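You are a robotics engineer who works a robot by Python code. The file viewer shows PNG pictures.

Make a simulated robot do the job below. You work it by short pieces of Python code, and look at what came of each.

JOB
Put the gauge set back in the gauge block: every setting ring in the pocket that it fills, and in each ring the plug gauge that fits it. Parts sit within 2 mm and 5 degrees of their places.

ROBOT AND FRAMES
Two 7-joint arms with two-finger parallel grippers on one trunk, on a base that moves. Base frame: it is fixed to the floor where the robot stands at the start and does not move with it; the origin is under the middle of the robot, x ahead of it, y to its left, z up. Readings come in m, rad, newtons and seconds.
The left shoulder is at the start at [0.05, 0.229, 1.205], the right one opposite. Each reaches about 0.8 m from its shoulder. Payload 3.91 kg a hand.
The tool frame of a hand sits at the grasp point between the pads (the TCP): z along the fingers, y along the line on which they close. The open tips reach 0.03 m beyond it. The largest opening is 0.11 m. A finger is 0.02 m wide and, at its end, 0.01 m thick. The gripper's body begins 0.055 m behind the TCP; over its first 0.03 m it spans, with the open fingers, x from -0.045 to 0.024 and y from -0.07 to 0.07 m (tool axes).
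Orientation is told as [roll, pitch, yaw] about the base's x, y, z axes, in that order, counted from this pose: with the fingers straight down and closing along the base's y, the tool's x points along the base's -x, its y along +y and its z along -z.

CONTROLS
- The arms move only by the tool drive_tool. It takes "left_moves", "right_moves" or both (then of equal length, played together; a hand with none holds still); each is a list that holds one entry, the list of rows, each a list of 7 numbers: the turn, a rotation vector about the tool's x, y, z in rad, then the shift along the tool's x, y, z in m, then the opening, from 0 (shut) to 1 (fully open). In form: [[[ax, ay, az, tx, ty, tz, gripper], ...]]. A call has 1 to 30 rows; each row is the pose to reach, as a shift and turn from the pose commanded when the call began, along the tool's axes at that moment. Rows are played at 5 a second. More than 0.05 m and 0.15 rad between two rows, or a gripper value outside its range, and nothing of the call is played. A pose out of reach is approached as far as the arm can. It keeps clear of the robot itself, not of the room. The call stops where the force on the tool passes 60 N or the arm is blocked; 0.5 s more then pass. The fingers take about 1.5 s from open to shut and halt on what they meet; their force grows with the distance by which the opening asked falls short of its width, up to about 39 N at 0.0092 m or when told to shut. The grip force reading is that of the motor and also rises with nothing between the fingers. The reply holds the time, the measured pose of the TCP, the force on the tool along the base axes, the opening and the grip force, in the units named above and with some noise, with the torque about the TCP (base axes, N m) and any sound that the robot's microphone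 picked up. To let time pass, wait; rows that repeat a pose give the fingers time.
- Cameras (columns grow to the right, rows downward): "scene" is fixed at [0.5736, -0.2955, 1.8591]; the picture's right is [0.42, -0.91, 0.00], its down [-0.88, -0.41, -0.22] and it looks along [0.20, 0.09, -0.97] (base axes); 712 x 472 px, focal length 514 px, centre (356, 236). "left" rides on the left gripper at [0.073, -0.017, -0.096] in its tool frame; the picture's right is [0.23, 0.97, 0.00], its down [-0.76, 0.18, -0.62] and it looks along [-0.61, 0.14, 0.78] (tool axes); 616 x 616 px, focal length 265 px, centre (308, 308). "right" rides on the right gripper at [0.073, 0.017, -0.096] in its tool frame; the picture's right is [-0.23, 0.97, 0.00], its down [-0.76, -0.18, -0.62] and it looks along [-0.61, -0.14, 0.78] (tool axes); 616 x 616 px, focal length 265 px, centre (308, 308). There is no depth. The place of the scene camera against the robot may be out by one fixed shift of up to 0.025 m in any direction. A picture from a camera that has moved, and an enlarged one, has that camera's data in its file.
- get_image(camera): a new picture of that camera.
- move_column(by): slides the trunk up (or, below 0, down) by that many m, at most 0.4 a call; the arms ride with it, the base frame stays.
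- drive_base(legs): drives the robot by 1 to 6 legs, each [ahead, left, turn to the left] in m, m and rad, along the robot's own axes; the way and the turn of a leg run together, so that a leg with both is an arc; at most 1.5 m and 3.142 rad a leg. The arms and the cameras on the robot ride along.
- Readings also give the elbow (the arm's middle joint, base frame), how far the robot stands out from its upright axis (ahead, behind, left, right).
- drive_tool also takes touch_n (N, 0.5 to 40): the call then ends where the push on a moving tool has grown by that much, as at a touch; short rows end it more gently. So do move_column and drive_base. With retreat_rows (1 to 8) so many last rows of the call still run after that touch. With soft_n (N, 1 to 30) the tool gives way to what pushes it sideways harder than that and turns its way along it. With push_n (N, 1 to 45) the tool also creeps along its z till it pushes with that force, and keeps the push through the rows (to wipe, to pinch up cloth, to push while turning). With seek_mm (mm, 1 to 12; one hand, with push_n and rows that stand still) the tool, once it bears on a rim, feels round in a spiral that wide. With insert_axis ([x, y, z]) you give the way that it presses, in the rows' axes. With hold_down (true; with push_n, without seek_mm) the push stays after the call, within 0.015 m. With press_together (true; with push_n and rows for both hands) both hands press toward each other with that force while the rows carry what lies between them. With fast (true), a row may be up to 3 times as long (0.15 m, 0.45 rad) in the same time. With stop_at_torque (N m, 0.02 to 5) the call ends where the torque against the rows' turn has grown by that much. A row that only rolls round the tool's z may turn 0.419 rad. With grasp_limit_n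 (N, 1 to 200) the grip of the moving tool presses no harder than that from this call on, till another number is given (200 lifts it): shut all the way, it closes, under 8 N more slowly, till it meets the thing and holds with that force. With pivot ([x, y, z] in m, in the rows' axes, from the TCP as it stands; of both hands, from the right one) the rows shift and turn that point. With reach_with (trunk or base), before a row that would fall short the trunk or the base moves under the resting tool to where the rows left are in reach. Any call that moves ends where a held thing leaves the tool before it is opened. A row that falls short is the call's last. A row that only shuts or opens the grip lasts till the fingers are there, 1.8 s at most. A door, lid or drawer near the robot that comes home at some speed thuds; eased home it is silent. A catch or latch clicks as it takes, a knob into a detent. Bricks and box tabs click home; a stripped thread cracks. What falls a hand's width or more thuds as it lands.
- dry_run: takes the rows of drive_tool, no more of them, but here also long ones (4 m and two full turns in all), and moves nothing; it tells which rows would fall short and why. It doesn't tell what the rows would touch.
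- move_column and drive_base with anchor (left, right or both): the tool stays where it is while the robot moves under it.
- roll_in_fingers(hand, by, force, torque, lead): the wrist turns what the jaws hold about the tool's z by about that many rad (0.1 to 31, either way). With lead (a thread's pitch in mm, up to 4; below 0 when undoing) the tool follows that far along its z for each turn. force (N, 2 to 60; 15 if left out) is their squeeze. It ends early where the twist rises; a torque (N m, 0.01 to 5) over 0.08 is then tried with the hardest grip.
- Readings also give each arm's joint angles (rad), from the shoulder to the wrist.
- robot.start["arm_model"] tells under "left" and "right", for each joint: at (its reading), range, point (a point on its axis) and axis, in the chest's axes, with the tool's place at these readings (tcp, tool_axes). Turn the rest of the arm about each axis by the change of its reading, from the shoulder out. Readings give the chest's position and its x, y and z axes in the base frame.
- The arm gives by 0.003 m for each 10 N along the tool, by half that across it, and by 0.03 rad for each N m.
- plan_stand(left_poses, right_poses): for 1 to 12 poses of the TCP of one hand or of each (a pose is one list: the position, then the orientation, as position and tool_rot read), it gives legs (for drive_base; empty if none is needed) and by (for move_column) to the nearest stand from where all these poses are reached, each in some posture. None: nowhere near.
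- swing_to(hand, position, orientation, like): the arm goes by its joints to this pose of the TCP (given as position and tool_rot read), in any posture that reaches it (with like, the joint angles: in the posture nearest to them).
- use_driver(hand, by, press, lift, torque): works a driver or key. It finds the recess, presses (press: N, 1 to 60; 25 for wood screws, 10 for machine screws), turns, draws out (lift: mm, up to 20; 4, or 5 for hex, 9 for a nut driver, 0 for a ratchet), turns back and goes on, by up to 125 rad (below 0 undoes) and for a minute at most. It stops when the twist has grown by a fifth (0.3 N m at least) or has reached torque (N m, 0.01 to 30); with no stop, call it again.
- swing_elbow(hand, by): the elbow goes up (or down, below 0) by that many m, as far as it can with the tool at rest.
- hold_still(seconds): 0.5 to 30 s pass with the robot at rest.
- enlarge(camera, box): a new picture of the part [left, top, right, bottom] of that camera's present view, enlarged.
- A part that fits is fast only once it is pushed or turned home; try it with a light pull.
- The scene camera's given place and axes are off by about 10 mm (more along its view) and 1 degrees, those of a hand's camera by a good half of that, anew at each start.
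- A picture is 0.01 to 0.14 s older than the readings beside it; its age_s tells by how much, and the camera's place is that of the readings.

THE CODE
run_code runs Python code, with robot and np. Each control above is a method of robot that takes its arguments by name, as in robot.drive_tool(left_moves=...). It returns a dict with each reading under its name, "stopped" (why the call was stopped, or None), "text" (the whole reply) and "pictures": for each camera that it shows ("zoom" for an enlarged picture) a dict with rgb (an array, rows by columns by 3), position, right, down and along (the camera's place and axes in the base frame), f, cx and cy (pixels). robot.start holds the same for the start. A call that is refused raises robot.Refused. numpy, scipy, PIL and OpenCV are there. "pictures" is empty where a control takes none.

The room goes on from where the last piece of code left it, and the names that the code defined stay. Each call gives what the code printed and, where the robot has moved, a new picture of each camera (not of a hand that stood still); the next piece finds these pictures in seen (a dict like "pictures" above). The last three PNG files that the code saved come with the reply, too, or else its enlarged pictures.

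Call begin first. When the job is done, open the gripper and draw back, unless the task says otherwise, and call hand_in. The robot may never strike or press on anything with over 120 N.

Request:
begin()

```text
The code runs in /workdir/runs/start0.
time: 0.0
left_position: [0.5078, 0.0795, 1.123]
left_tool_rot: [0.0, 0.001, 0.001]
left_contact_force: [0.0, -0.1, 0.2]
left_moment: [0.0, -0.01, -0.01]
left_width: 0.1099
left_finger_force: 0.0
left_joint angles: [1.862, 0.374, -1.662, 1.396, -1.307, 1.635, -2.124]
left_elbow: [0.3326, 0.3245, 1.2882]
right_position: [0.3446, -0.2335, 1.1353]
right_tool_rot: [-0.002, 0.001, 0.0]
right_contact_force: [0.2, 0.5, 0.2]
right_moment: [-0.02, 0.0, -0.03]
right_width: 0.1101
right_finger_force: 0.1
right_joint angles: [1.449, 0.998, -0.976, 2.178, -1.33, 2.011, -1.927]
right_elbow: [0.2332, -0.4805, 1.1948]
trunk travel left (down, up): [-0.425, 0.078]
robot x, y, heading: [-0.0013, -0.0002, 0.002]
stands out: [0.554, 0.295, 0.388, 0.55]
chest position: [-0.001, 0.0022, 1.2048]
chest axes: [[1.0, 0.0, 0.0], [0.0, 1.0, 0.0], [0.0, 0.0, 1.0]]
at 0 s; pictures: scene, right, left
```

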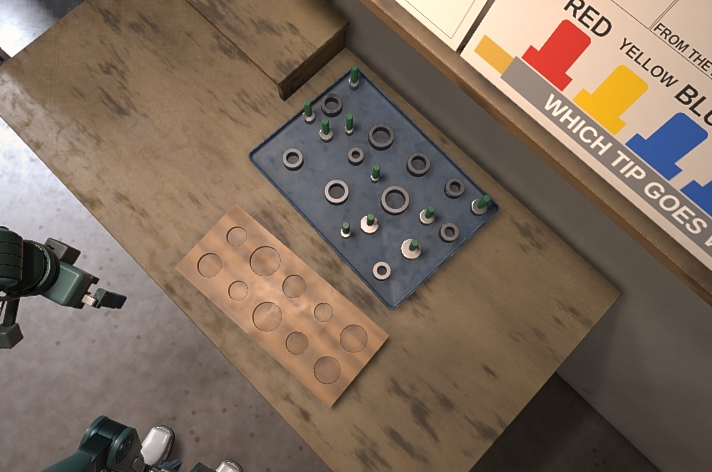

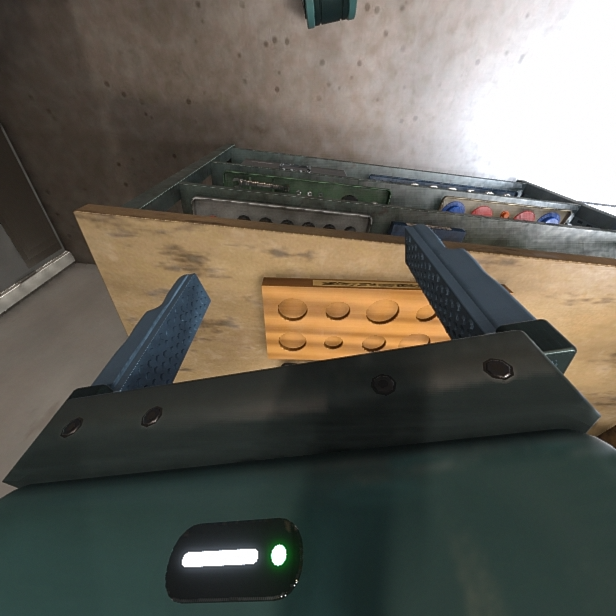

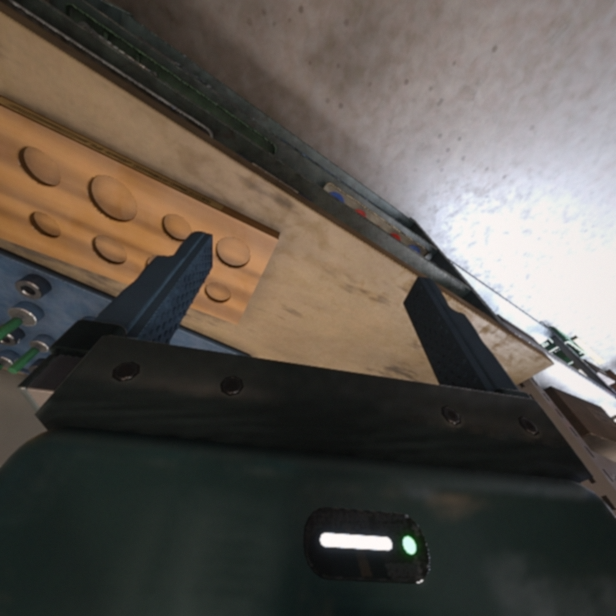

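```python
import numpy as np, cv2
from PIL import Image
print(robot.start.keys())
print(robot.start['arm_model'])
for k,v in robot.start['pictures'].items():
    print(k,{a:b for a,b in v.items() if a!='rgb'})
r=robot.enlarge(camera='scene',box=[240,50,510,320])
print(r['text'])
z=r['pictures']['zoom']; print(z['rgb'].shape,{a:b for a,b in z.items() if a!='rgb'})
Image.fromarray(z['rgb']).save('a.png')
r2=robot.enlarge(camera='scene',box=[170,195,400,415])
z2=r2['pictures']['zoom']
Image.fromarray(z2['rgb']).save('b.png')
```

```text
dict_keys(['stopped', 'text', 'time', 'left_position', 'left_tool_rot', 'left_contact_force', 'left_moment', 'left_width', 'left_finger_force', 'left_joint angles', 'left_elbow', 'right_position', 'right_tool_rot', 'right_contact_force', 'right_moment', 'right_width', 'right_finger_force', 'right_joint angles', 'right_elbow', 'trunk travel left (down, up)', 'robot x, y, heading', 'stands out', 'chest position', 'chest axes', 'pictures', 'arm_model'])
{'left': {'at': [1.86174, 0.37402, -1.66086, 1.39574, -1.30743, 1.6352, -2.12354], 'range': [[-1.15192, 2.96706], [-0.40143, 2.56563], [-2.56563, 2.56563], [0.03491, 2.51327], [-2.86234, 2.86234], [-2.00713, 2.00713], [-3.00197, 3.00197]], 'point': [[0.05, 0.1646, 0.0], [0.05, 0.229, 0.0], [0.1329, 0.263, 0.0248], [0.3339, 0.3237, 0.0832], [0.4005, 0.2526, 0.0946], [0.5074, 0.0793, 0.1077], [0.5074, 0.0793, 0.0527]], 'axis': [[0.0, -1.0, 0.0], [-0.2869, 0.0, 0.958], [-0.8917, -0.3653, -0.2671], [0.2543, 0.0837, -0.9635], [-0.524, 0.8493, -0.0645], [0.8511, 0.5251, 0.0001], [-0.0001, 0.0001, 1.0]], 'slides': [False, False, False, False, False, False, False], 'tcp': [0.5074, 0.0793, -0.0823], 'tool_axes': [[-1.0, -0.0001, -0.0001], [-0.0001, 1.0, -0.0001], [0.0001, -0.0001, -1.0]]}, 'right': {'at':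 [1.4488, 0.99798, -0.97494, 2.17869, -1.33046, 2.00992, -1.92702], 'range': [[-1.15192, 2.96706], [-0.40143, 2.56563], [-2.56563, 2.56563], [0.03491, 2.51327], [-2.86234, 2.86234], [-2.00713, 2.00713], [-3.00197, 3.00197]], 'point': [[0.05, -0.1646, 0.0], [0.05, -0.229, 0.0], [0.1, -0.3072, -0.0061], [0.2319, -0.4806, -0.011], [0.2797, -0.4078, 0.0342], [0.3441, -0.2348, 0.1209], [0.3441, -0.2348, 0.0659]], 'axis': [[0.0, -1.0, 0.0], [-0.1217, 0.0, -0.9926], [0.5379, -0.8404, -0.066], [-0.3674, -0.3041, 0.8789], [0.3155, 0.8482, 0.4254], [-0.9372, 0.3488, -0.0003], [0.0003, 0.0002, -1.0]], 'slides': [False, False, False, False, False, False, False], 'tcp': [0.3442, -0.2347, -0.0691], 'tool_axes': [[-1.0, 0.0, -0.0003], [0.0, 1.0, 0.0002], [0.0003, 0.0002, -1.0]]}}
scene {'position': array([ 0.5736, -0.2955,  1.8591]), 'right': array([ 0.4194, -0.9078,  0.    ]), 'down': array([-0.8846, -0.4087, -0.2245]), 'along': array([ 0.2038,  0.0942, -0.9745]), 'f': 514.3, 'cx': 356.0, 'cy': 236.0, 'age_s': 0.131}
right {'position': array([ 0.2709, -0.2186,  1.2306]), 'right': array([2.267e-01, 9.739e-01, 7.000e-04]), 'down': array([ 0.7619, -0.1778,  0.6228]), 'along': array([ 0.6067, -0.1407, -0.7824]), 'f': 265.1, 'cx': 308.0, 'cy': 308.0, 'age_s': 0.12}
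left {'position': array([0.4351, 0.0607, 1.2176]), 'right': array([-0.2262,  0.9741,  0.0011]), 'down': array([0.7625, 0.1763, 0.6225]), 'along': array([ 0.6062,  0.1417, -0.7826]), 'f': 265.1, 'cx': 308.0, 'cy': 308.0, 'age_s': 0.11}
1.75 times; it has an f, cx and cy of its own
(472, 712, 3) {'position': array([ 0.5736, -0.2955,  1.8591]), 'right': array([ 0.4194, -0.9078,  0.    ]), 'down': array([-0.8846, -0.4087, -0.2245]), 'along': array([ 0.2038,  0.0942, -0.9745]), 'f': 899.0, 'cx': 322.8, 'cy': 325.2, 'age_s': 0.131}
at 0 s; pictures: a.png, b.png
```

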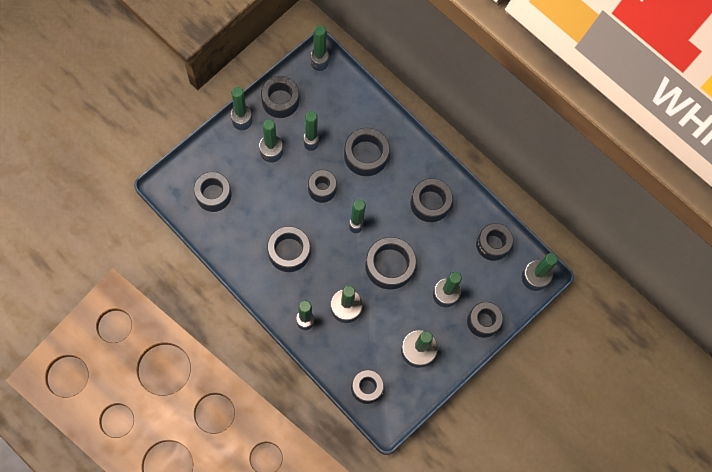

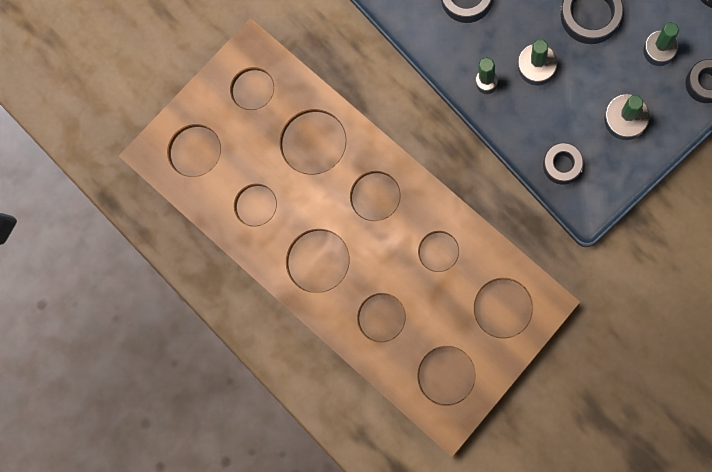

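```python
def ray(p,u,v):
    d=p['along']+p['right']*(u-p['cx'])/p['f']+p['down']*(v-p['cy'])/p['f']
    return d/np.linalg.norm(d)
def hit(p,u,v,z):
    d=ray(p,u,v); o=p['position']
    return o+d*(z-o[2])/d[2]
def proj(p,X):
    d=np.asarray(X)-p['position']
    w=d@p['along']
    return np.stack([p['cx']+p['f']*(d@p['right'])/w,p['cy']+p['f']*(d@p['down'])/w],-1)
def tri(obs):
    A=np.zeros((3,3));b=np.zeros(3)
    for p,u,v in obs:
        d=ray(p,u,v);M=np.eye(3)-np.outer(d,d);A+=M;b+=M@p['position']
    X=np.linalg.solve(A,b)
    return X,[np.round(proj(p,X)-[u,v],1) for p,u,v in obs]
P0=robot.start['pictures']
S,R,L=P0['scene'],P0['right'],P0['left']
print(tri([(S,176,267),(L,279,234)]))
print(tri([(S,332,407),(R,262,284)]))
print(tri([(S,327,370),(R,292,309)]))
print(tri([(S,267,316),(R,382,311),(L,113,198)]))
print(tri([(S,209,265),(L,233,251)]))
Z={}
for n,box in enumerate([[280,60,398,139],[270,110,388,189],[340,150,458,229]]):
    z=robot.enlarge(camera='scene',box=box)['pictures']['zoom'];Z[n]=z
    Image.fromarray(z['rgb']).save(f'z{n}.png')
```

```text
(array([0.57075628, 0.06309082, 0.92440415]), [array([2. , 4.8]), array([4.6, 7.2])])
(array([ 0.46617939, -0.31177092,  0.91527507]), [array([6.6, 8.9]), array([13.3,  2.3])])
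(array([ 0.52032423, -0.27993249,  0.91396028]), [array([8.4, 8.7]), array([13.8,  1.4])])
(array([ 0.57031363, -0.13912753,  0.8964496 ]), [array([11.6,  3.8]), array([15. ,  0.6]), array([-1.1, -4.8])])
(array([0.60079947, 0.01092074, 0.92809134]), [array([1.3, 3.6]), array([3.5, 5.1])])
at 0 s; pictures: z0.png, z1.png, z2.png
```

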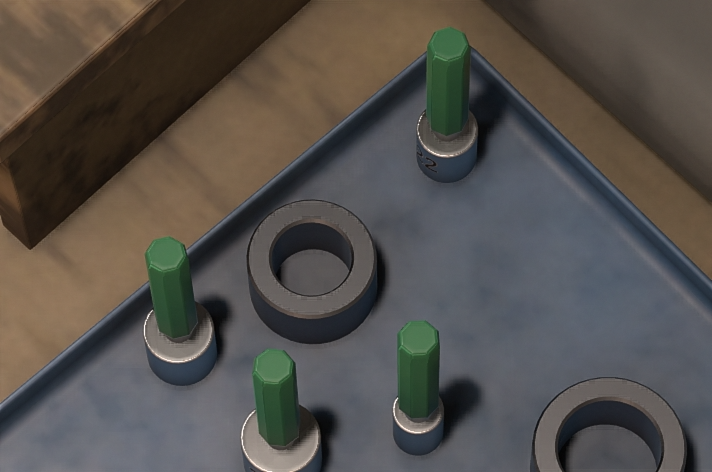

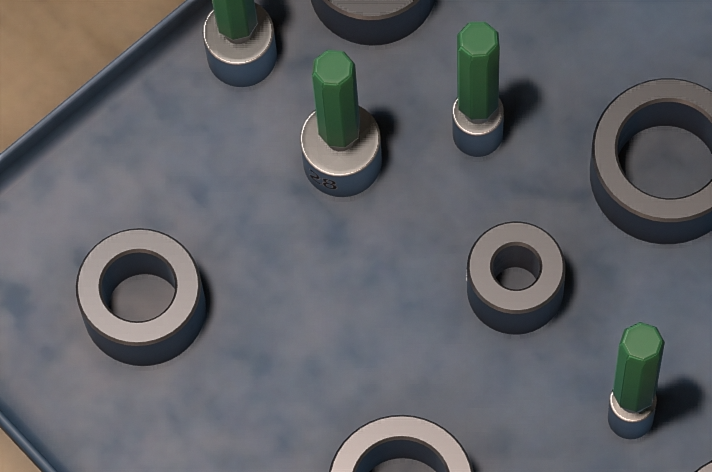

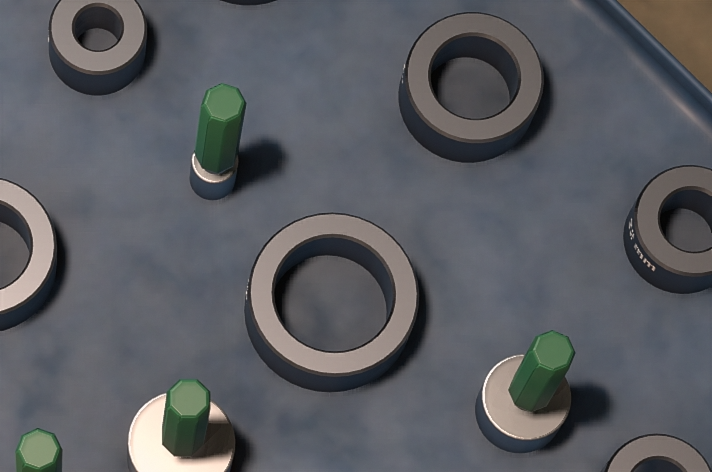

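```python
def mosaic(x0,y0,x1,y1,cam='scene',k=6):
    # returns picture dict with k times the resolution
    W=int((x1-x0)*k);H=int((y1-y0)*k)
    out=np.zeros((H,W,3),np.uint8)
    base=robot.start['pictures']['scene']
    f=base['f']*k; cx=(base['cx']-x0)*k; cy=(base['cy']-y0)*k
    xs=list(range(x0,x1,110)); ys=list(range(y0,y1,72))
    for y in ys:
        for x in xs:
            z=robot.enlarge(camera=cam,box=[x-4,y-3,x+114,y+75])['pictures']['zoom']
            s=z['f']/f
            M=np.array([[s,0,z['cx']-s*cx+0.5*s-0.5],[0,s,z['cy']-s*cy+0.5*s-0.5]])
            w=cv2.warpAffine(z['rgb'],M,(W,H),flags=cv2.INTER_CUBIC|cv2.WARP_INVERSE_MAP)
            a,b=(x-x0)*k,(y-y0)*k
            out[b:b+72*k,a:a+110*k]=w[b:b+72*k,a:a+110*k]
    p={kk:z[kk] for kk in('position','right','down','along')}
    p.update(rgb=out,f=f,cx=cx,cy=cy)
    return p
import time
t=time.time()
M0=mosaic(170,55,500,415)
print(time.time()-t,M0['rgb'].shape)
Image.fromarray(M0['rgb']).save('m0.png')
for name,(u,v) in dict(tl=(0,75),tbr=(620,292),tfront=(340,470),tfront2=(200,305),tr1=(249,156),tr2=(362,68),tr3=(498,208),tr4=(392,308),b1=(176,267),b2=(238,204),b3=(390,336),b4=(332,407),sh=(282,98)).items():
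    print(name,hit(S,u,v,0.88).round(3))
```

```text
13.248491287231445 (2160, 1980, 3)
tl [0.78  0.625 0.88 ]
tbr [ 0.89  -0.704  0.88 ]
tfront [ 0.381 -0.353  0.88 ]
tfront2 [0.533 0.011 0.88 ]
tr1 [0.838 0.066 0.88 ]
tr2 [ 1.114 -0.06   0.88 ]
tr3 [ 0.948 -0.432  0.88 ]
tr4 [ 0.68  -0.321  0.88 ]
b1 [0.577 0.088 0.88 ]
b2 [0.739 0.039 0.88 ]
b3 [ 0.631 -0.339  0.88 ]
b4 [ 0.471 -0.295  0.88 ]
sh [0.981 0.063 0.88 ]
at 0 s; pictures: none, as the robot has not moved
```

View /workdir/runs/start0/m0.png

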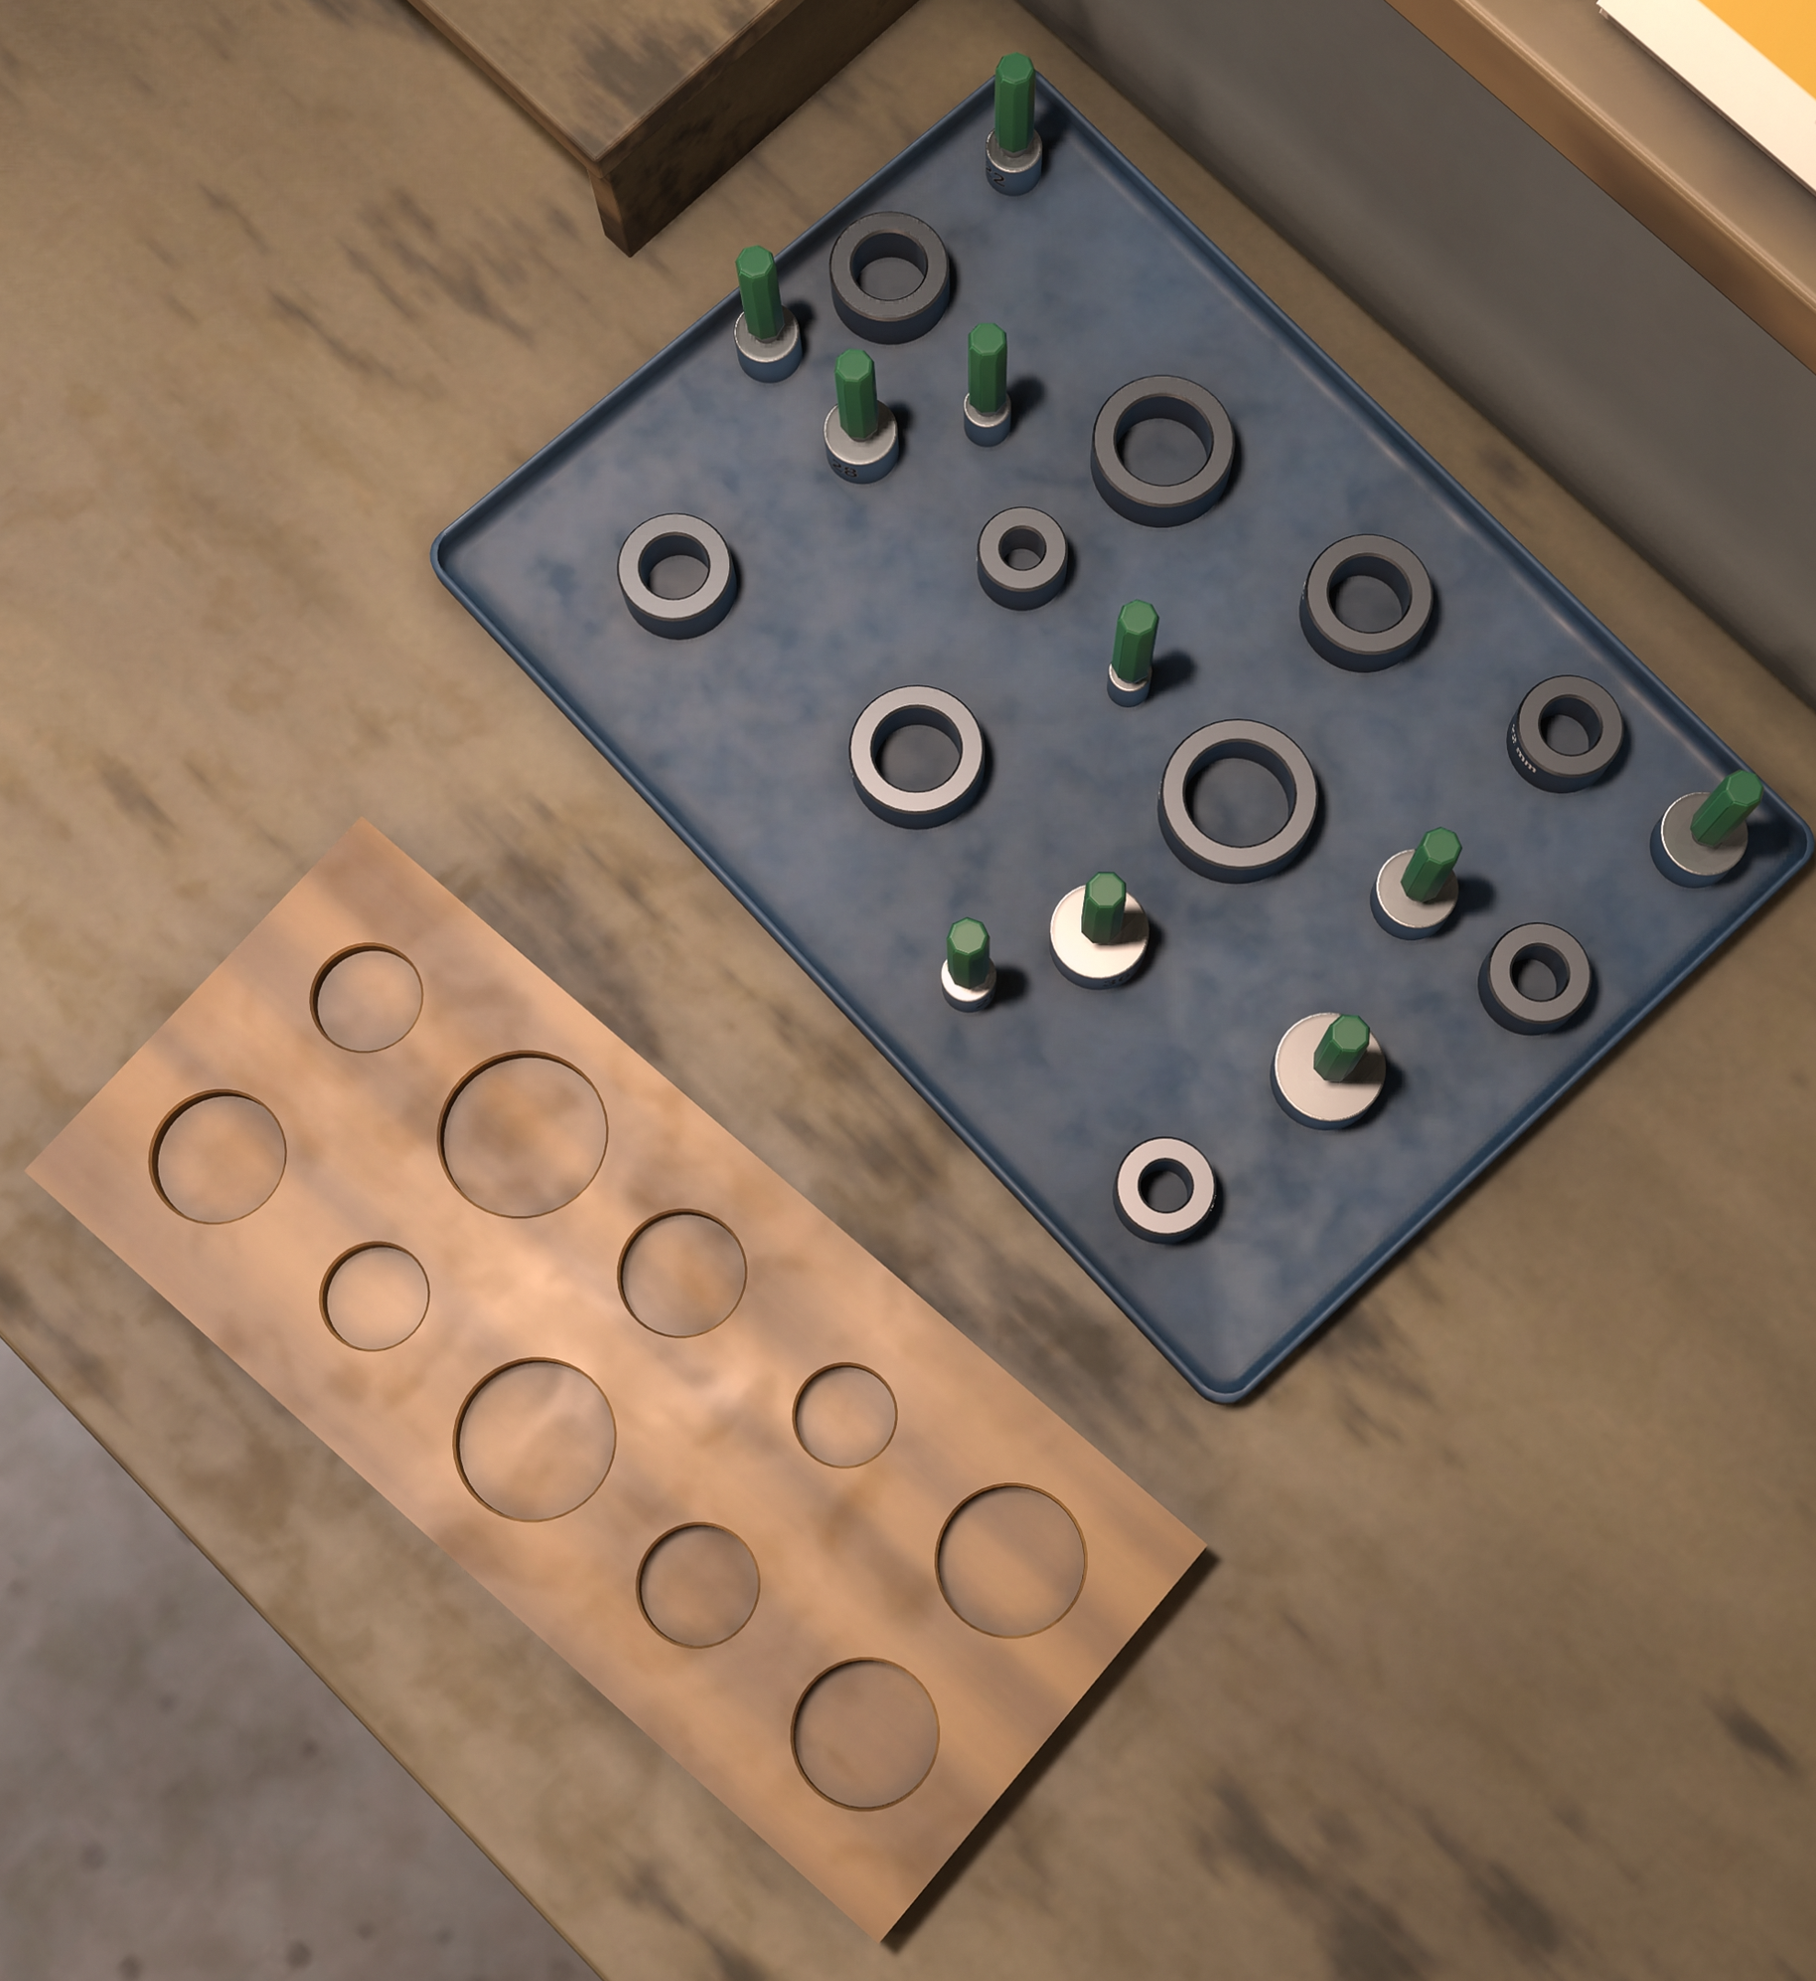

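```python
k=1980/1848
ringpx={'rA':(905,270),'rB':(1184,448),'rC':(1040,558),'rD':(687,576),'rE':(932,762),'rF':(1261,807),'rG':(1393,604),'rH':(1598,738),'rI':(1567,990),'rJ':(1186,1206)}
plugpx={'pA':(1033,70),'pB':(769,265),'pC':(869,372),'pD':(1005,345),'pE':(1158,628),'pF':(985,952),'pG':(1125,905),'pH':(1466,860),'pI':(1371,1052),'pJ':(1773,802)}
pockpx={'k0':(373,1015),'k1':(532,1154),'k2':(694,1295),'k3':(860,1440),'k4':(1029,1588),'k5':(221,1177),'k6':(381,1318),'k7':(544,1464),'k8':(710,1613),'k9':(880,1764)}
for d,z in((ringpx,0.91),(plugpx,0.95),(pockpx,0.915)):
    for n,(u,v) in d.items(): print(n,hit(M0,u*k,v*k,z).round(3))
print('feet',hit(S,165,428,0.05),hit(S,228,462,0.05))
for tgt in ([1.05,-0.06,0.94],[0.92,-0.40,0.94]):
    print(robot.plan_stand(right_poses=[tgt+[0,0,-0.39]]))
    print(robot.plan_stand(left_poses=[tgt+[0,0,-0.39]]))
r=robot.enlarge(camera='right',box=[60,0,616,400]); Image.fromarray(r['pictures']['zoom']['rgb']).save('a.png')
r=robot.enlarge(camera='scene',box=[0,200,300,472]); Image.fromarray(r['pictures']['zoom']['rgb']).save('b.png')
```

```text
rA [ 1.001 -0.044  0.91 ]
rB [ 0.98  -0.163  0.91 ]
rC [ 0.921 -0.134  0.91 ]
rD [ 0.863 -0.025  0.91 ]
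rE [ 0.837 -0.132  0.91 ]
rF [ 0.87  -0.242  0.91 ]
rG [ 0.957 -0.254  0.91 ]
rH [ 0.942 -0.337  0.91 ]
rI [ 0.854 -0.362  0.91 ]
rJ [ 0.733 -0.275  0.91 ]
pA [ 1.07  -0.063  0.95 ]
pB [ 0.965 -0.011  0.95 ]
pC [ 0.943 -0.06   0.95 ]
pD [ 0.972 -0.098  0.95 ]
pE [ 0.9   -0.187  0.95 ]
pF [ 0.775 -0.182  0.95 ]
pG [ 0.808 -0.217  0.95 ]
pH [ 0.869 -0.312  0.95 ]
pI [ 0.797 -0.31   0.95 ]
pJ [ 0.93  -0.396  0.95 ]
k0 [ 0.676 -0.     0.915]
k1 [ 0.656 -0.07   0.915]
k2 [ 0.637 -0.14   0.915]
k3 [ 0.617 -0.21   0.915]
k4 [ 0.597 -0.28   0.915]
k5 [0.606 0.02  0.915]
k6 [ 0.587 -0.05   0.915]
k7 [ 0.567 -0.121  0.915]
k8 [ 0.547 -0.19   0.915]
k9 [ 0.528 -0.26   0.915]
feet [0.09120513 0.18101908 0.05      ] [ 0.08589878 -0.05858187  0.05      ]
{'stopped': None, 'text': 'legs: None\nby: None', 'legs': None, 'by': None, 'pictures': {}}
{'stopped': None, 'text': 'legs: None\nby: None', 'legs': None, 'by': None, 'pictures': {}}
{'stopped': None, 'text': 'legs: [[0.15, -0.15, 0.0], [0.0, 0.0, 1.047]]\nby: 0.0', 'legs': [[0.15, -0.15, 0.0], [0.0, 0.0, 1.047]], 'by': 0.0, 'pictures': {}}
{'stopped': None, 'text': 'legs: [[0.45, -0.9, 0.0], [0.0, 0.0, -0.262]]\nby: 0.0', 'legs': [[0.45, -0.9, 0.0], [0.0, 0.0, -0.262]], 'by': 0.0, 'pictures': {}}
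at 0 s; pictures: scene, a.png, b.png
```

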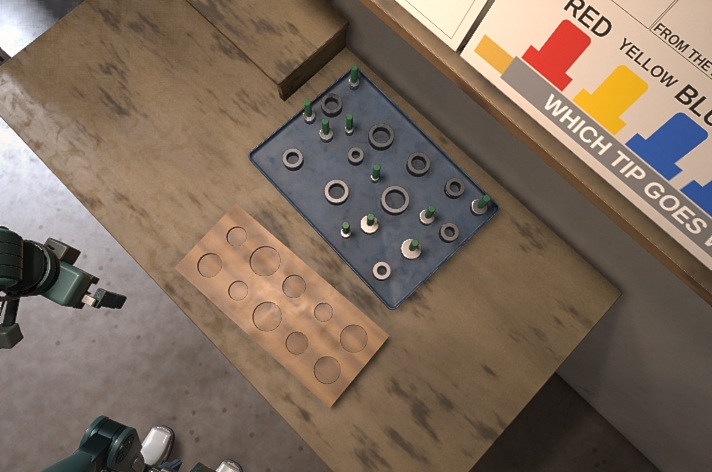

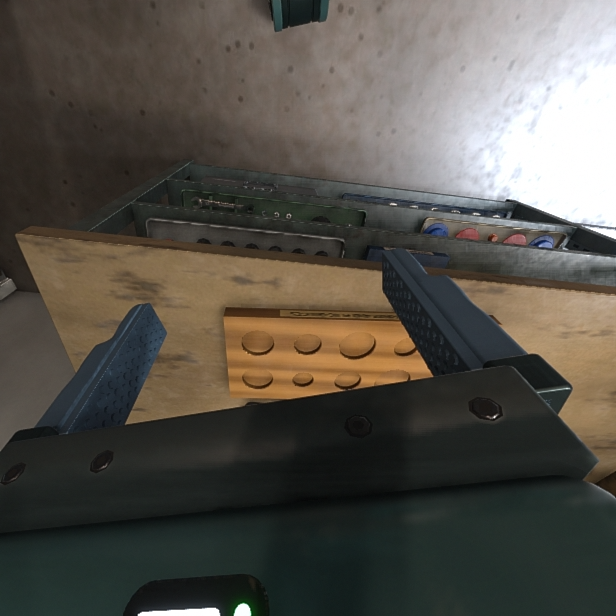

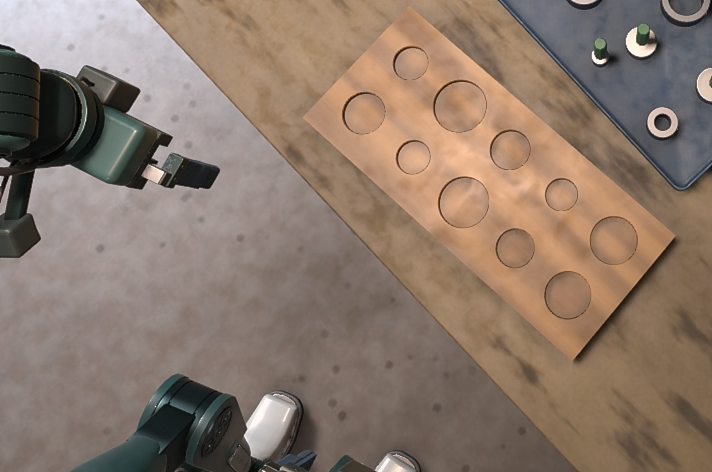

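```python
from scipy.spatial.transform import Rotation as Ro
R0=np.diag([-1.,1,-1])
def rot2R(rpy): return Ro.from_euler('xyz',rpy).as_matrix()@R0
def R2rot(Rm): return Ro.from_matrix(Rm@R0.T).as_euler('xyz')
def Rz(a): return Ro.from_euler('z',a).as_matrix()
def Ry(a): return Ro.from_euler('y',a).as_matrix()
def toolR(yaw,tilt=0,flip=False):
    # tilt>0: fingers lean forward along heading yaw ; flip: camera on the far/top side
    return Rz(yaw)@Ry(-tilt)@R0@(Rz(np.pi) if flip else np.eye(3))
print(toolR(0,0.5)[:,2])
for tilt in (0.2,0.35,0.5,0.7):
  for flip in (False,True):
    for tgt in ([1.06,-0.063,0.94],):
        o=list(R2rot(toolR(-0.39,tilt,flip)))
        a=robot.plan_stand(right_poses=[tgt+o]);b=robot.plan_stand(left_poses=[tgt+o])
        print(tilt,flip,a['legs'],a['by'],'|',b['legs'],b['by'])
r=robot.enlarge(camera='right',box=[290,240,420,320]); Image.fromarray(r['pictures']['zoom']['rgb'][::-1,::-1]).save('a.png')
```

```text
[ 0.47942554  0.         -0.87758256]
0.2 False [[0.225, 0.075, 0.0], [0.0, 0.0, 1.047]] -0.1 | [[0.225, 0.075, 0.0], [0.0, 0.0, -1.571]] -0.1
0.2 True [[0.225, 0.075, 0.0], [0.0, 0.0, 1.047]] -0.1 | [[0.225, 0.075, 0.0], [0.0, 0.0, -1.571]] -0.1
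0.35 False [[0.225, 0.075, 0.0], [0.0, 0.0, 1.047]] -0.1 | [[0.225, 0.075, 0.0], [0.0, 0.0, -1.571]] -0.1
0.35 True [[0.225, 0.075, 0.0], [0.0, 0.0, 1.047]] -0.1 | [[0.225, 0.075, 0.0], [0.0, 0.0, -1.571]] -0.1
0.5 False [[0.225, 0.075, 0.0], [0.0, 0.0, 1.047]] -0.1 | [[0.225, 0.075, 0.0], [0.0, 0.0, -1.571]] -0.1
0.5 True [[0.225, 0.075, 0.0], [0.0, 0.0, 1.047]] -0.1 | [[0.225, 0.075, 0.0], [0.0, 0.0, -1.571]] -0.1
0.7 False [[0.225, 0.075, 0.0], [0.0, 0.0, 1.047]] -0.1 | [[0.225, 0.075, 0.0], [0.0, 0.0, -1.571]] -0.1
0.7 True [[0.225, 0.075, 0.0], [0.0, 0.0, 1.047]] -0.1 | [[0.225, 0.075, 0.0], [0.0, 0.0, -1.571]] -0.1
at 0 s; pictures: scene, a.png
```

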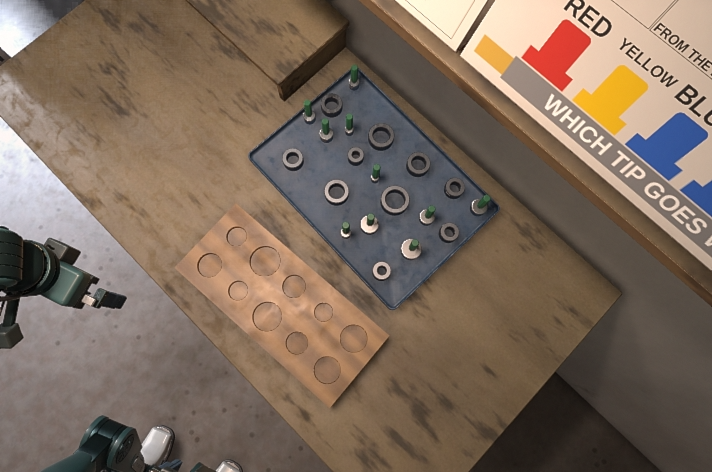

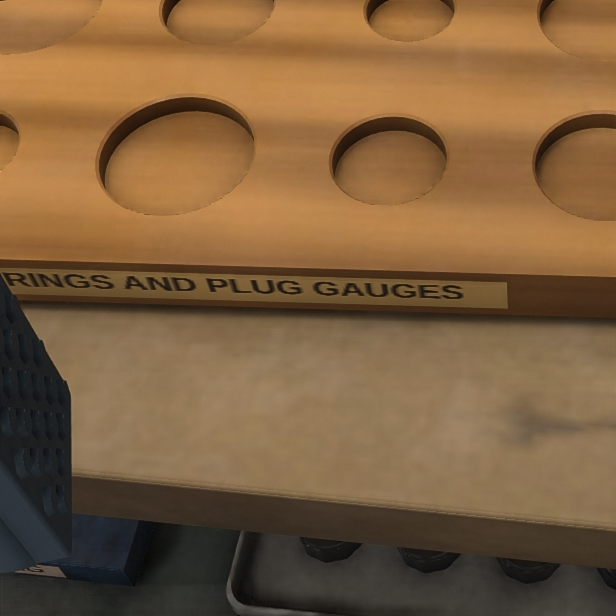

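```python
np.set_printoptions(suppress=True,precision=4,linewidth=160)
rs=[robot.hold_still(seconds=0.5) for i in range(8)]
for key in ['right_position','right_tool_rot','left_position','chest position','robot x, y, heading','right_joint angles','right_contact_force','right_width']:
    a=np.array([r[key] for r in rs]); print(key,a.mean(0),a.std(0))
print(rs[-1]['text'])
print(repr(rs[-1]['right_position']))
AM=robot.start['arm_model']
def fk(hand,q):
    m=AM[hand];Rm=np.eye(3);t=np.zeros(3);pts=[];axs=[]
    for i in range(7):
        a=np.array(m['axis'][i]);a=a/np.linalg.norm(a);p=np.array(m['point'][i])
        pts.append(Rm@p+t);axs.append(Rm@a)
        Ri=Ro.from_rotvec(a*(q[i]-m['at'][i])).as_matrix()
        t=Rm@(p-Ri@p)+t;Rm=Rm@Ri
    return Rm@np.array(m['tcp'])+t,Rm@np.array(m['tool_axes']).T,np.array(pts),np.array(axs)
print(fk('right',AM['right']['at']))
print(fk('right',[0,0,0,0,0,0,0]))
ims=[robot.enlarge(camera='right',box=[260,270,362,372])['pictures']['zoom'] for i in range(4)]
for z in ims: print(z['position'],z['along'],cv2.phaseCorrelate(ims[0]['rgb'][...,1].astype(np.float32),z['rgb'][...,1].astype(np.float32)))
```

```text
right_position [ 0.3446 -0.2335  1.1353] [0. 0. 0.]
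right_tool_rot [-0.002  0.001  0.   ] [0. 0. 0.]
left_position [0.5078 0.0795 1.123 ] [0. 0. 0.]
chest position [-0.001   0.0022  1.2048] [0. 0. 0.]
robot x, y, heading [-0.0013 -0.0002  0.002 ] [0. 0. 0.]
right_joint angles [ 1.449  0.998 -0.976  2.178 -1.33   2.011 -1.927] [0. 0. 0. 0. 0. 0. 0.]
right_contact_force [ 0.1     0.4375 -0.25  ] [0.6124 0.4029 0.3571]
right_width 0.1101 0.0
time: 4.1
left_position: [0.5078, 0.0795, 1.123]
left_tool_rot: [0.0, 0.001, 0.001]
left_contact_force: [-0.6, 0.1, 1.0]
left_mean force: [0.15, 0.36, 0.06]
left_moment: [0.04, -0.01, -0.02]
left_width: 0.1099
left_finger_force: 0.1
left_joint angles: [1.862, 0.374, -1.662, 1.396, -1.307, 1.635, -2.124]
left_elbow: [0.3326, 0.3245, 1.2882]
right_position: [0.3446, -0.2335, 1.1354]
right_tool_rot: [-0.002, 0.001, 0.0]
right_contact_force: [-0.5, 0.7, -0.2]
right_mean force: [-0.37, -0.17, -0.17]
right_moment: [0.01, 0.02, -0.01]
right_width: 0.1101
right_finger_force: 0.1
right_joint angles: [1.449, 0.998, -0.976, 2.178, -1.33, 2.011, -1.927]
right_elbow: [0.2332, -0.4805, 1.1948]
trunk travel left (down, up): [-0.425, 0.078]
robot x, y, heading: [-0.0013, -0.0002, 0.002]
stands out: [0.554, 0.295, 0.388, 0.55]
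chest position: [-0.001, 0.0022, 1.2048]
chest axes: [[1.0, 0.0, 0.0], [0.0, 1.0, 0.0], [0.0, 0.0, 1.0]]
[0.3446, -0.2335, 1.1354]
(array([ 0.3442, -0.2347, -0.0691]), array([[-1.    ,  0.    ,  0.0003],
       [ 0.    ,  1.    ,  0.0002],
       [-0.0003,  0.0002, -1.    ]]), array([[ 0.05  , -0.1646,  0.    ],
       [ 0.05  , -0.229 ,  0.    ],
       [ 0.1   , -0.3072, -0.0061],
       [ 0.2319, -0.4806, -0.011 ],
       [ 0.2797, -0.4078,  0.0342],
       [ 0.3441, -0.2348,  0.1209],
       [ 0.3441, -0.2348,  0.0659]]), array([[ 0.    , -1.    ,  0.    ],
       [-0.1217,  0.    , -0.9926],
       [ 0.5379, -0.8404, -0.066 ],
       [-0.3674, -0.3041,  0.8789],
       [ 0.3155,  0.8482,  0.4254],
       [-0.9372,  0.3488, -0.0003],
       [ 0.0003,  0.0002, -1.    ]]))
(array([ 0.0502, -0.2291, -0.8   ]), array([[-1.    , -0.0001,  0.    ],
       [-0.0001,  1.    , -0.0002],
       [-0.    , -0.0002, -1.    ]]), array([[ 0.05  , -0.1646,  0.    ],
       [ 0.05  , -0.229 ,  0.    ],
       [ 0.05  , -0.2291, -0.093 ],
       [ 0.07  , -0.229 , -0.31  ],
       [ 0.05  , -0.2291, -0.4061],
       [ 0.0501, -0.2291, -0.61  ],
       [ 0.0501, -0.2291, -0.665 ]]), array([[ 0.    , -1.    ,  0.    ],
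       [-1.    ,  0.    ,  0.    ],
       [-0.0001, -0.0001, -1.    ],
       [ 0.    , -1.    ,  0.0001],
       [ 0.    , -0.0002, -1.    ],
       [ 0.0001, -1.    ,  0.0001],
       [ 0.    , -0.0002, -1.    ]]))
[ 0.2709 -0.2186  1.2306] [ 0.6067 -0.1406 -0.7824] ((0.5, 0.5), 0.9999999999999731)
[ 0.2709 -0.2186  1.2306] [ 0.6067 -0.1406 -0.7824] ((0.49114864323598795, 0.49818554168564333), 0.96591275953125)
[ 0.2709 -0.2186  1.2306] [ 0.6067 -0.1406 -0.7824] ((0.5053696751610914, 0.48731646052493716), 0.96226892828125)
[ 0.2709 -0.2186  1.2306] [ 0.6067 -0.1406 -0.7824] ((0.5007901645037691, 0.48420971038905236), 0.959593100703125)
at 4 s; pictures: scene, 056_zoom.png, 057_zoom.png, 058_zoom.png
```

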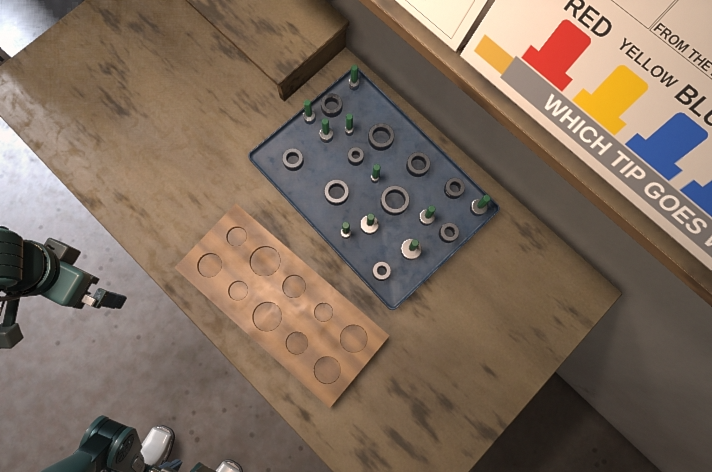

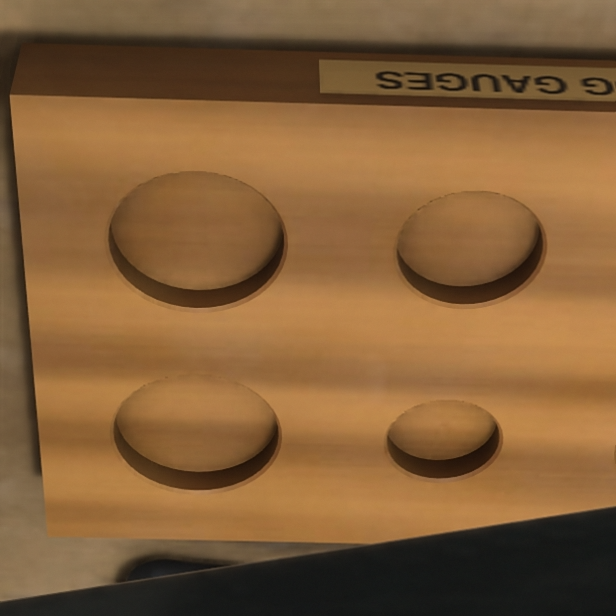

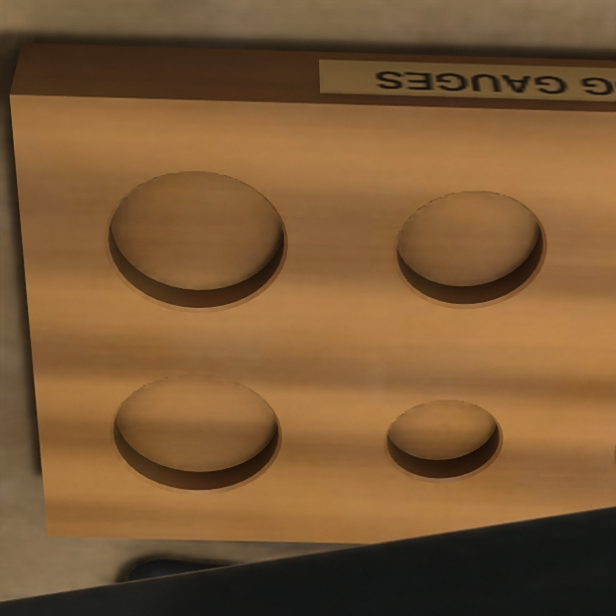

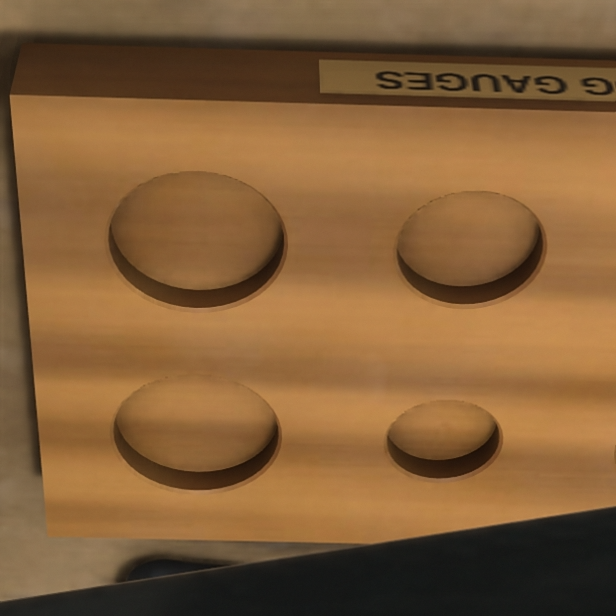

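```python
ST={'r':rs[-1]}
GR={'left':1.0,'right':1.0}
def upd(r):
    if 'right_position' in r: ST['r']=r
    return r
def pose(h):
    r=ST['r']; return np.array(r[h+'_position']),rot2R(r[h+'_tool_rot'])
def mkrows(h,wps,g=None,step=0.04,astep=0.12,ease=True):
    p0,Rr=pose(h); g=GR[h] if g is None else g
    rows=[];pa,Ra=p0,Rr
    for pb,Rb in wps:
        pb=np.array(pb,float); Rb=Ra if Rb is None else Rb
        rv=Ro.from_matrix(Ra.T@Rb).as_rotvec()
        n=max(1,int(np.ceil(np.linalg.norm(pb-pa)/step-1e-9)),int(np.ceil(np.linalg.norm(rv)/astep-1e-9)))
        ss=list(np.arange(1,n+1)/n)
        if ease and n>=2: ss=[0.3/n]+ss[:-1]+[1-0.3/n,1.0]
        for s in ss:
            p=pa+(pb-pa)*s; Rm=Ra@Ro.from_rotvec(rv*s).as_matrix()
            rows.append([*Ro.from_matrix(Rr.T@Rm).as_rotvec(),*(Rr.T@(p-p0)),g])
        pa,Ra=pb,Rb
    return [[float(x) for x in r] for r in rows]
def brief(h,r=None):
    r=r or ST['r']
    return f"t={r['time']} p={r[h+'_position']} rot={r[h+'_tool_rot']} F={r[h+'_contact_force']} w={r[h+'_width']} gf={r[h+'_finger_force']} stop={r['stopped']}"
def extra(r):
    keys=('time','left_','right_','trunk travel','robot x','stands out','chest')
    return [l for l in r['text'].split('\n') if l and not l.startswith(keys)]
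def move(h,p,Rm=None,g=None,step=0.04,astep=0.12,verbose=True,ease=True,**kw):
    if Rm is None: Rm=pose(h)[1]
    while True:
        rows=mkrows(h,[(p,Rm)],g,step,astep,ease)
        last=len(rows)<=30
        r=upd(robot.drive_tool(**{h+'_moves':[rows[:30]]},**kw))
        if g is not None: GR[h]=g
        if last or r['stopped']: break
    e=extra(r)
    if verbose or r['stopped'] or e: print(brief(h),e or '')
    return r
r=move('right',[0.36,-0.2335,1.135],toolR(0,-0.6))
print(r['text'])
```

```text
t=5.8 p=[0.3595, -0.2337, 1.1355] rot=[0.002, 0.603, -0.001] F=[0.4, -0.2, 0.2] w=0.1101 gf=0.1 stop=None ["right joints allow a turn about the tool's z of: [5.585, -0.873]"]
time: 5.8
left_position: [0.5079, 0.0795, 1.1231]
left_tool_rot: [0.0, 0.001, 0.001]
left_contact_force: [-0.2, 0.2, 0.5]
left_moment: [-0.03, 0.02, 0.05]
left_width: 0.1099
left_finger_force: 0.1
left_joint angles: [1.857, 0.374, -1.653, 1.395, -1.312, 1.641, -2.122]
left_elbow: [0.3353, 0.3233, 1.2885]
right_position: [0.3595, -0.2337, 1.1355]
right_tool_rot: [0.002, 0.603, -0.001]
right_contact_force: [0.4, -0.2, 0.2]
right_moment: [-0.01, -0.03, -0.01]
right_width: 0.1101
right_finger_force: 0.1
right_joint angles: [1.843, 0.859, -1.66, 1.728, -0.873, 2.021, -2.133]
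right_elbow: [0.2584, -0.4504, 1.2634]
right joints allow a turn about the tool's z of: [5.585, -0.873]
trunk travel left (down, up): [-0.425, 0.078]
robot x, y, heading: [-0.0013, -0.0002, 0.002]
stands out: [0.554, 0.295, 0.387, 0.515]
chest position: [-0.0009, 0.0022, 1.2045]
chest axes: [[1.0, 0.0, -0.0001], [0.0, 1.0, 0.0], [0.0001, 0.0, 1.0]]
at 6 s; pictures: scene, right
```

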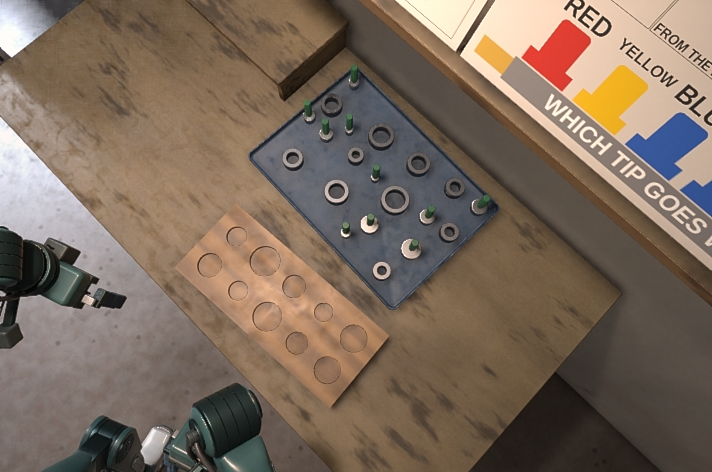

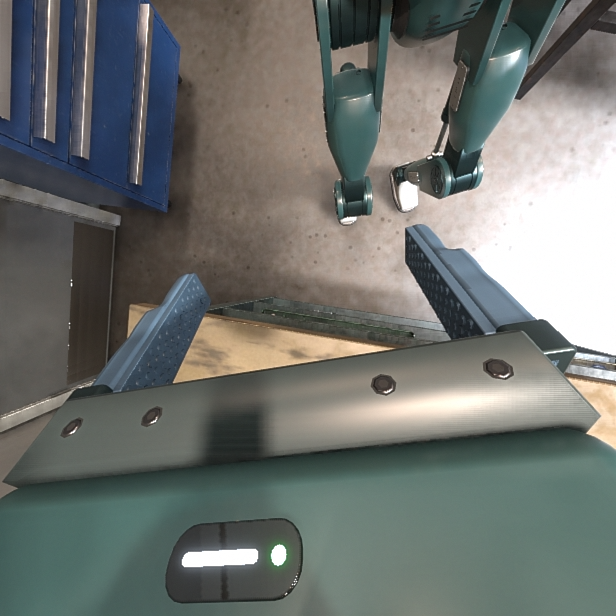

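```python
R1=seen['right']
print(R1['position'],R1['along'])
TA=-0.395
def uv(X): 
    X=np.asarray(X); return Rz(-TA)@X if X.ndim==1 else X@Rz(TA)
def xy(U): return Rz(TA)@np.asarray(U)
print('knee',tri([(R1,354,214),(R,331,24)]))
for z in (0.4,0.5): print(hit(R1,354,216,z),hit(R,331,26,z),hit(R1,445,197,z))
X,e=tri([(R1,267,298),(R,232,146)]);print('shelf',X,uv(X),e)
print(uv(hit(R1,267,298,0)),uv(hit(R,232,146,0)),uv(hit(R,521,181,0)))
X,e=tri([(R1,130,306),(R,75,211)]);print('bench corner',X,uv(X),e)
for z in (0.86,0.88,0.9): print(z,uv(hit(R,75,211,z)),uv(hit(R,610,264,z)),uv(hit(R1,130,306,z)),uv(hit(S,340,470,z)),uv(hit(S,0,75,z)))
r=robot.enlarge(camera='right',box=[150,200,500,400]); Image.fromarray(r['pictures']['zoom']['rgb']).save('a.png')
r=robot.enlarge(camera='right',box=[290,0,560,260]); Image.fromarray(r['pictures']['zoom']['rgb']).save('b.png')
```

```text
[ 0.3549 -0.2193  1.2558] [ 0.055  -0.1387 -0.9888]
knee (array([ 0.1855, -0.158 ,  0.5782]), [array([-0.,  0.]), array([ 0.1, -0. ])])
[ 0.1469 -0.1429  0.4   ] [ 0.1651 -0.1422  0.4   ] [0.152  0.1269 0.4   ]
[ 0.1712 -0.1518  0.5   ] [ 0.1778 -0.1514  0.5   ] [0.1757 0.0865 0.5   ]
shelf [ 0.3392 -0.4947  0.2554] [ 0.5034 -0.3261  0.2554] [array([ 3.5, -1.8]), array([-3.9,  2.9])]
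[ 0.539  -0.4082  0.    ] [ 0.5352 -0.3705  0.    ] [0.4611 0.8527 0.    ]
bench corner [ 0.3195 -0.5738  0.8477] [ 0.5157 -0.4067  0.8477] [array([ 1.3, -0. ]), array([-1.5,  0.3])]
0.86 [ 0.5091 -0.3946  0.86  ] [0.4587 0.4073 0.86  ] [ 0.5131 -0.3987  0.86  ] [ 0.4845 -0.182   0.86  ] [0.4757 0.8963 0.86  ]
0.88 [ 0.4997 -0.3786  0.88  ] [0.452  0.3801 0.88  ] [ 0.508  -0.3819  0.88  ] [ 0.4876 -0.1794  0.88  ] [0.4791 0.8774 0.88  ]
0.9 [ 0.4902 -0.3625  0.9   ] [0.4453 0.3528 0.9   ] [ 0.5029 -0.365   0.9   ] [ 0.4908 -0.1768  0.9   ] [0.4824 0.8584 0.9   ]
at 6 s; pictures: a.png, b.png
```

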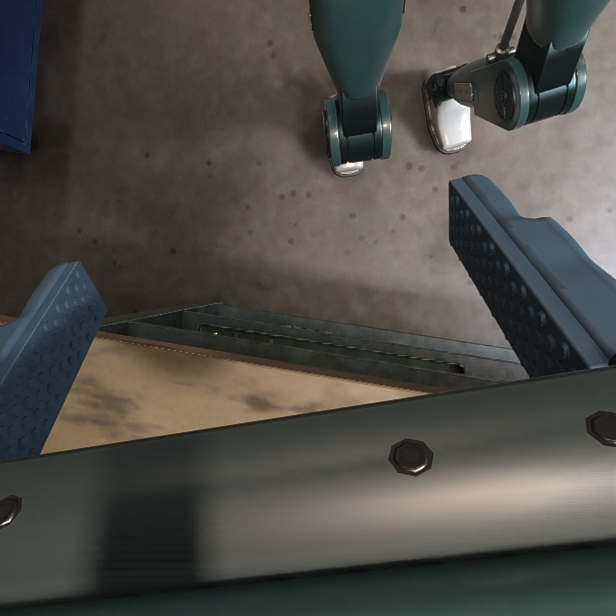

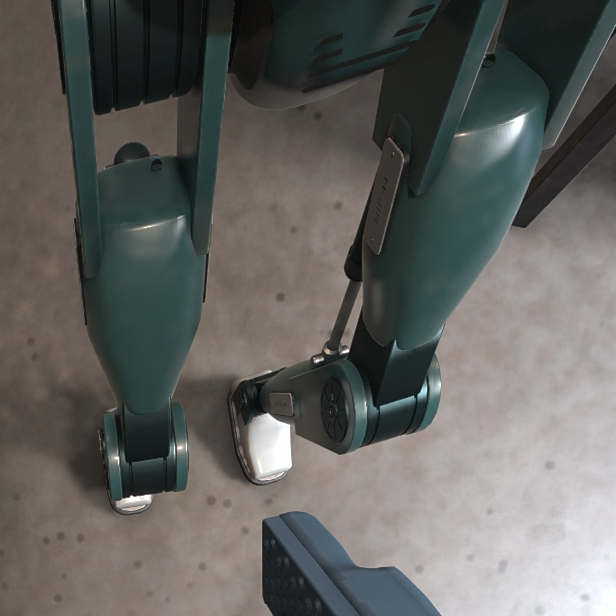

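```python
r=move('right',[0.30,-0.40,1.10],toolR(0.0,-0.9))
print(r['text'].split('stands out')[1][:40])
R2=robot.get_image(camera='right')['pictures']['right']
print(R2['position'],R2['along'])
```

```text
t=7.5 p=[0.3117, -0.3729, 1.103] rot=[0.007, 0.844, 0.005] F=[0.2, 0.0, -0.2] w=0.1101 gf=0.1 stop=None ['right hand out of reach, approached as far as the arm can: row 6 (row 6: joint 3, 6 at its end (1 is at the shoulder); short by 0.018 m and 0.035 rad)', "right joints allow a turn about the tool's z of: [5.585, -0.349]"]
: [0.554, 0.295, 0.388, 0.556]
chest pos
[ 0.3331 -0.3577  1.2213] [-0.179  -0.1376 -0.9741]
at 7 s; pictures: scene, right
```

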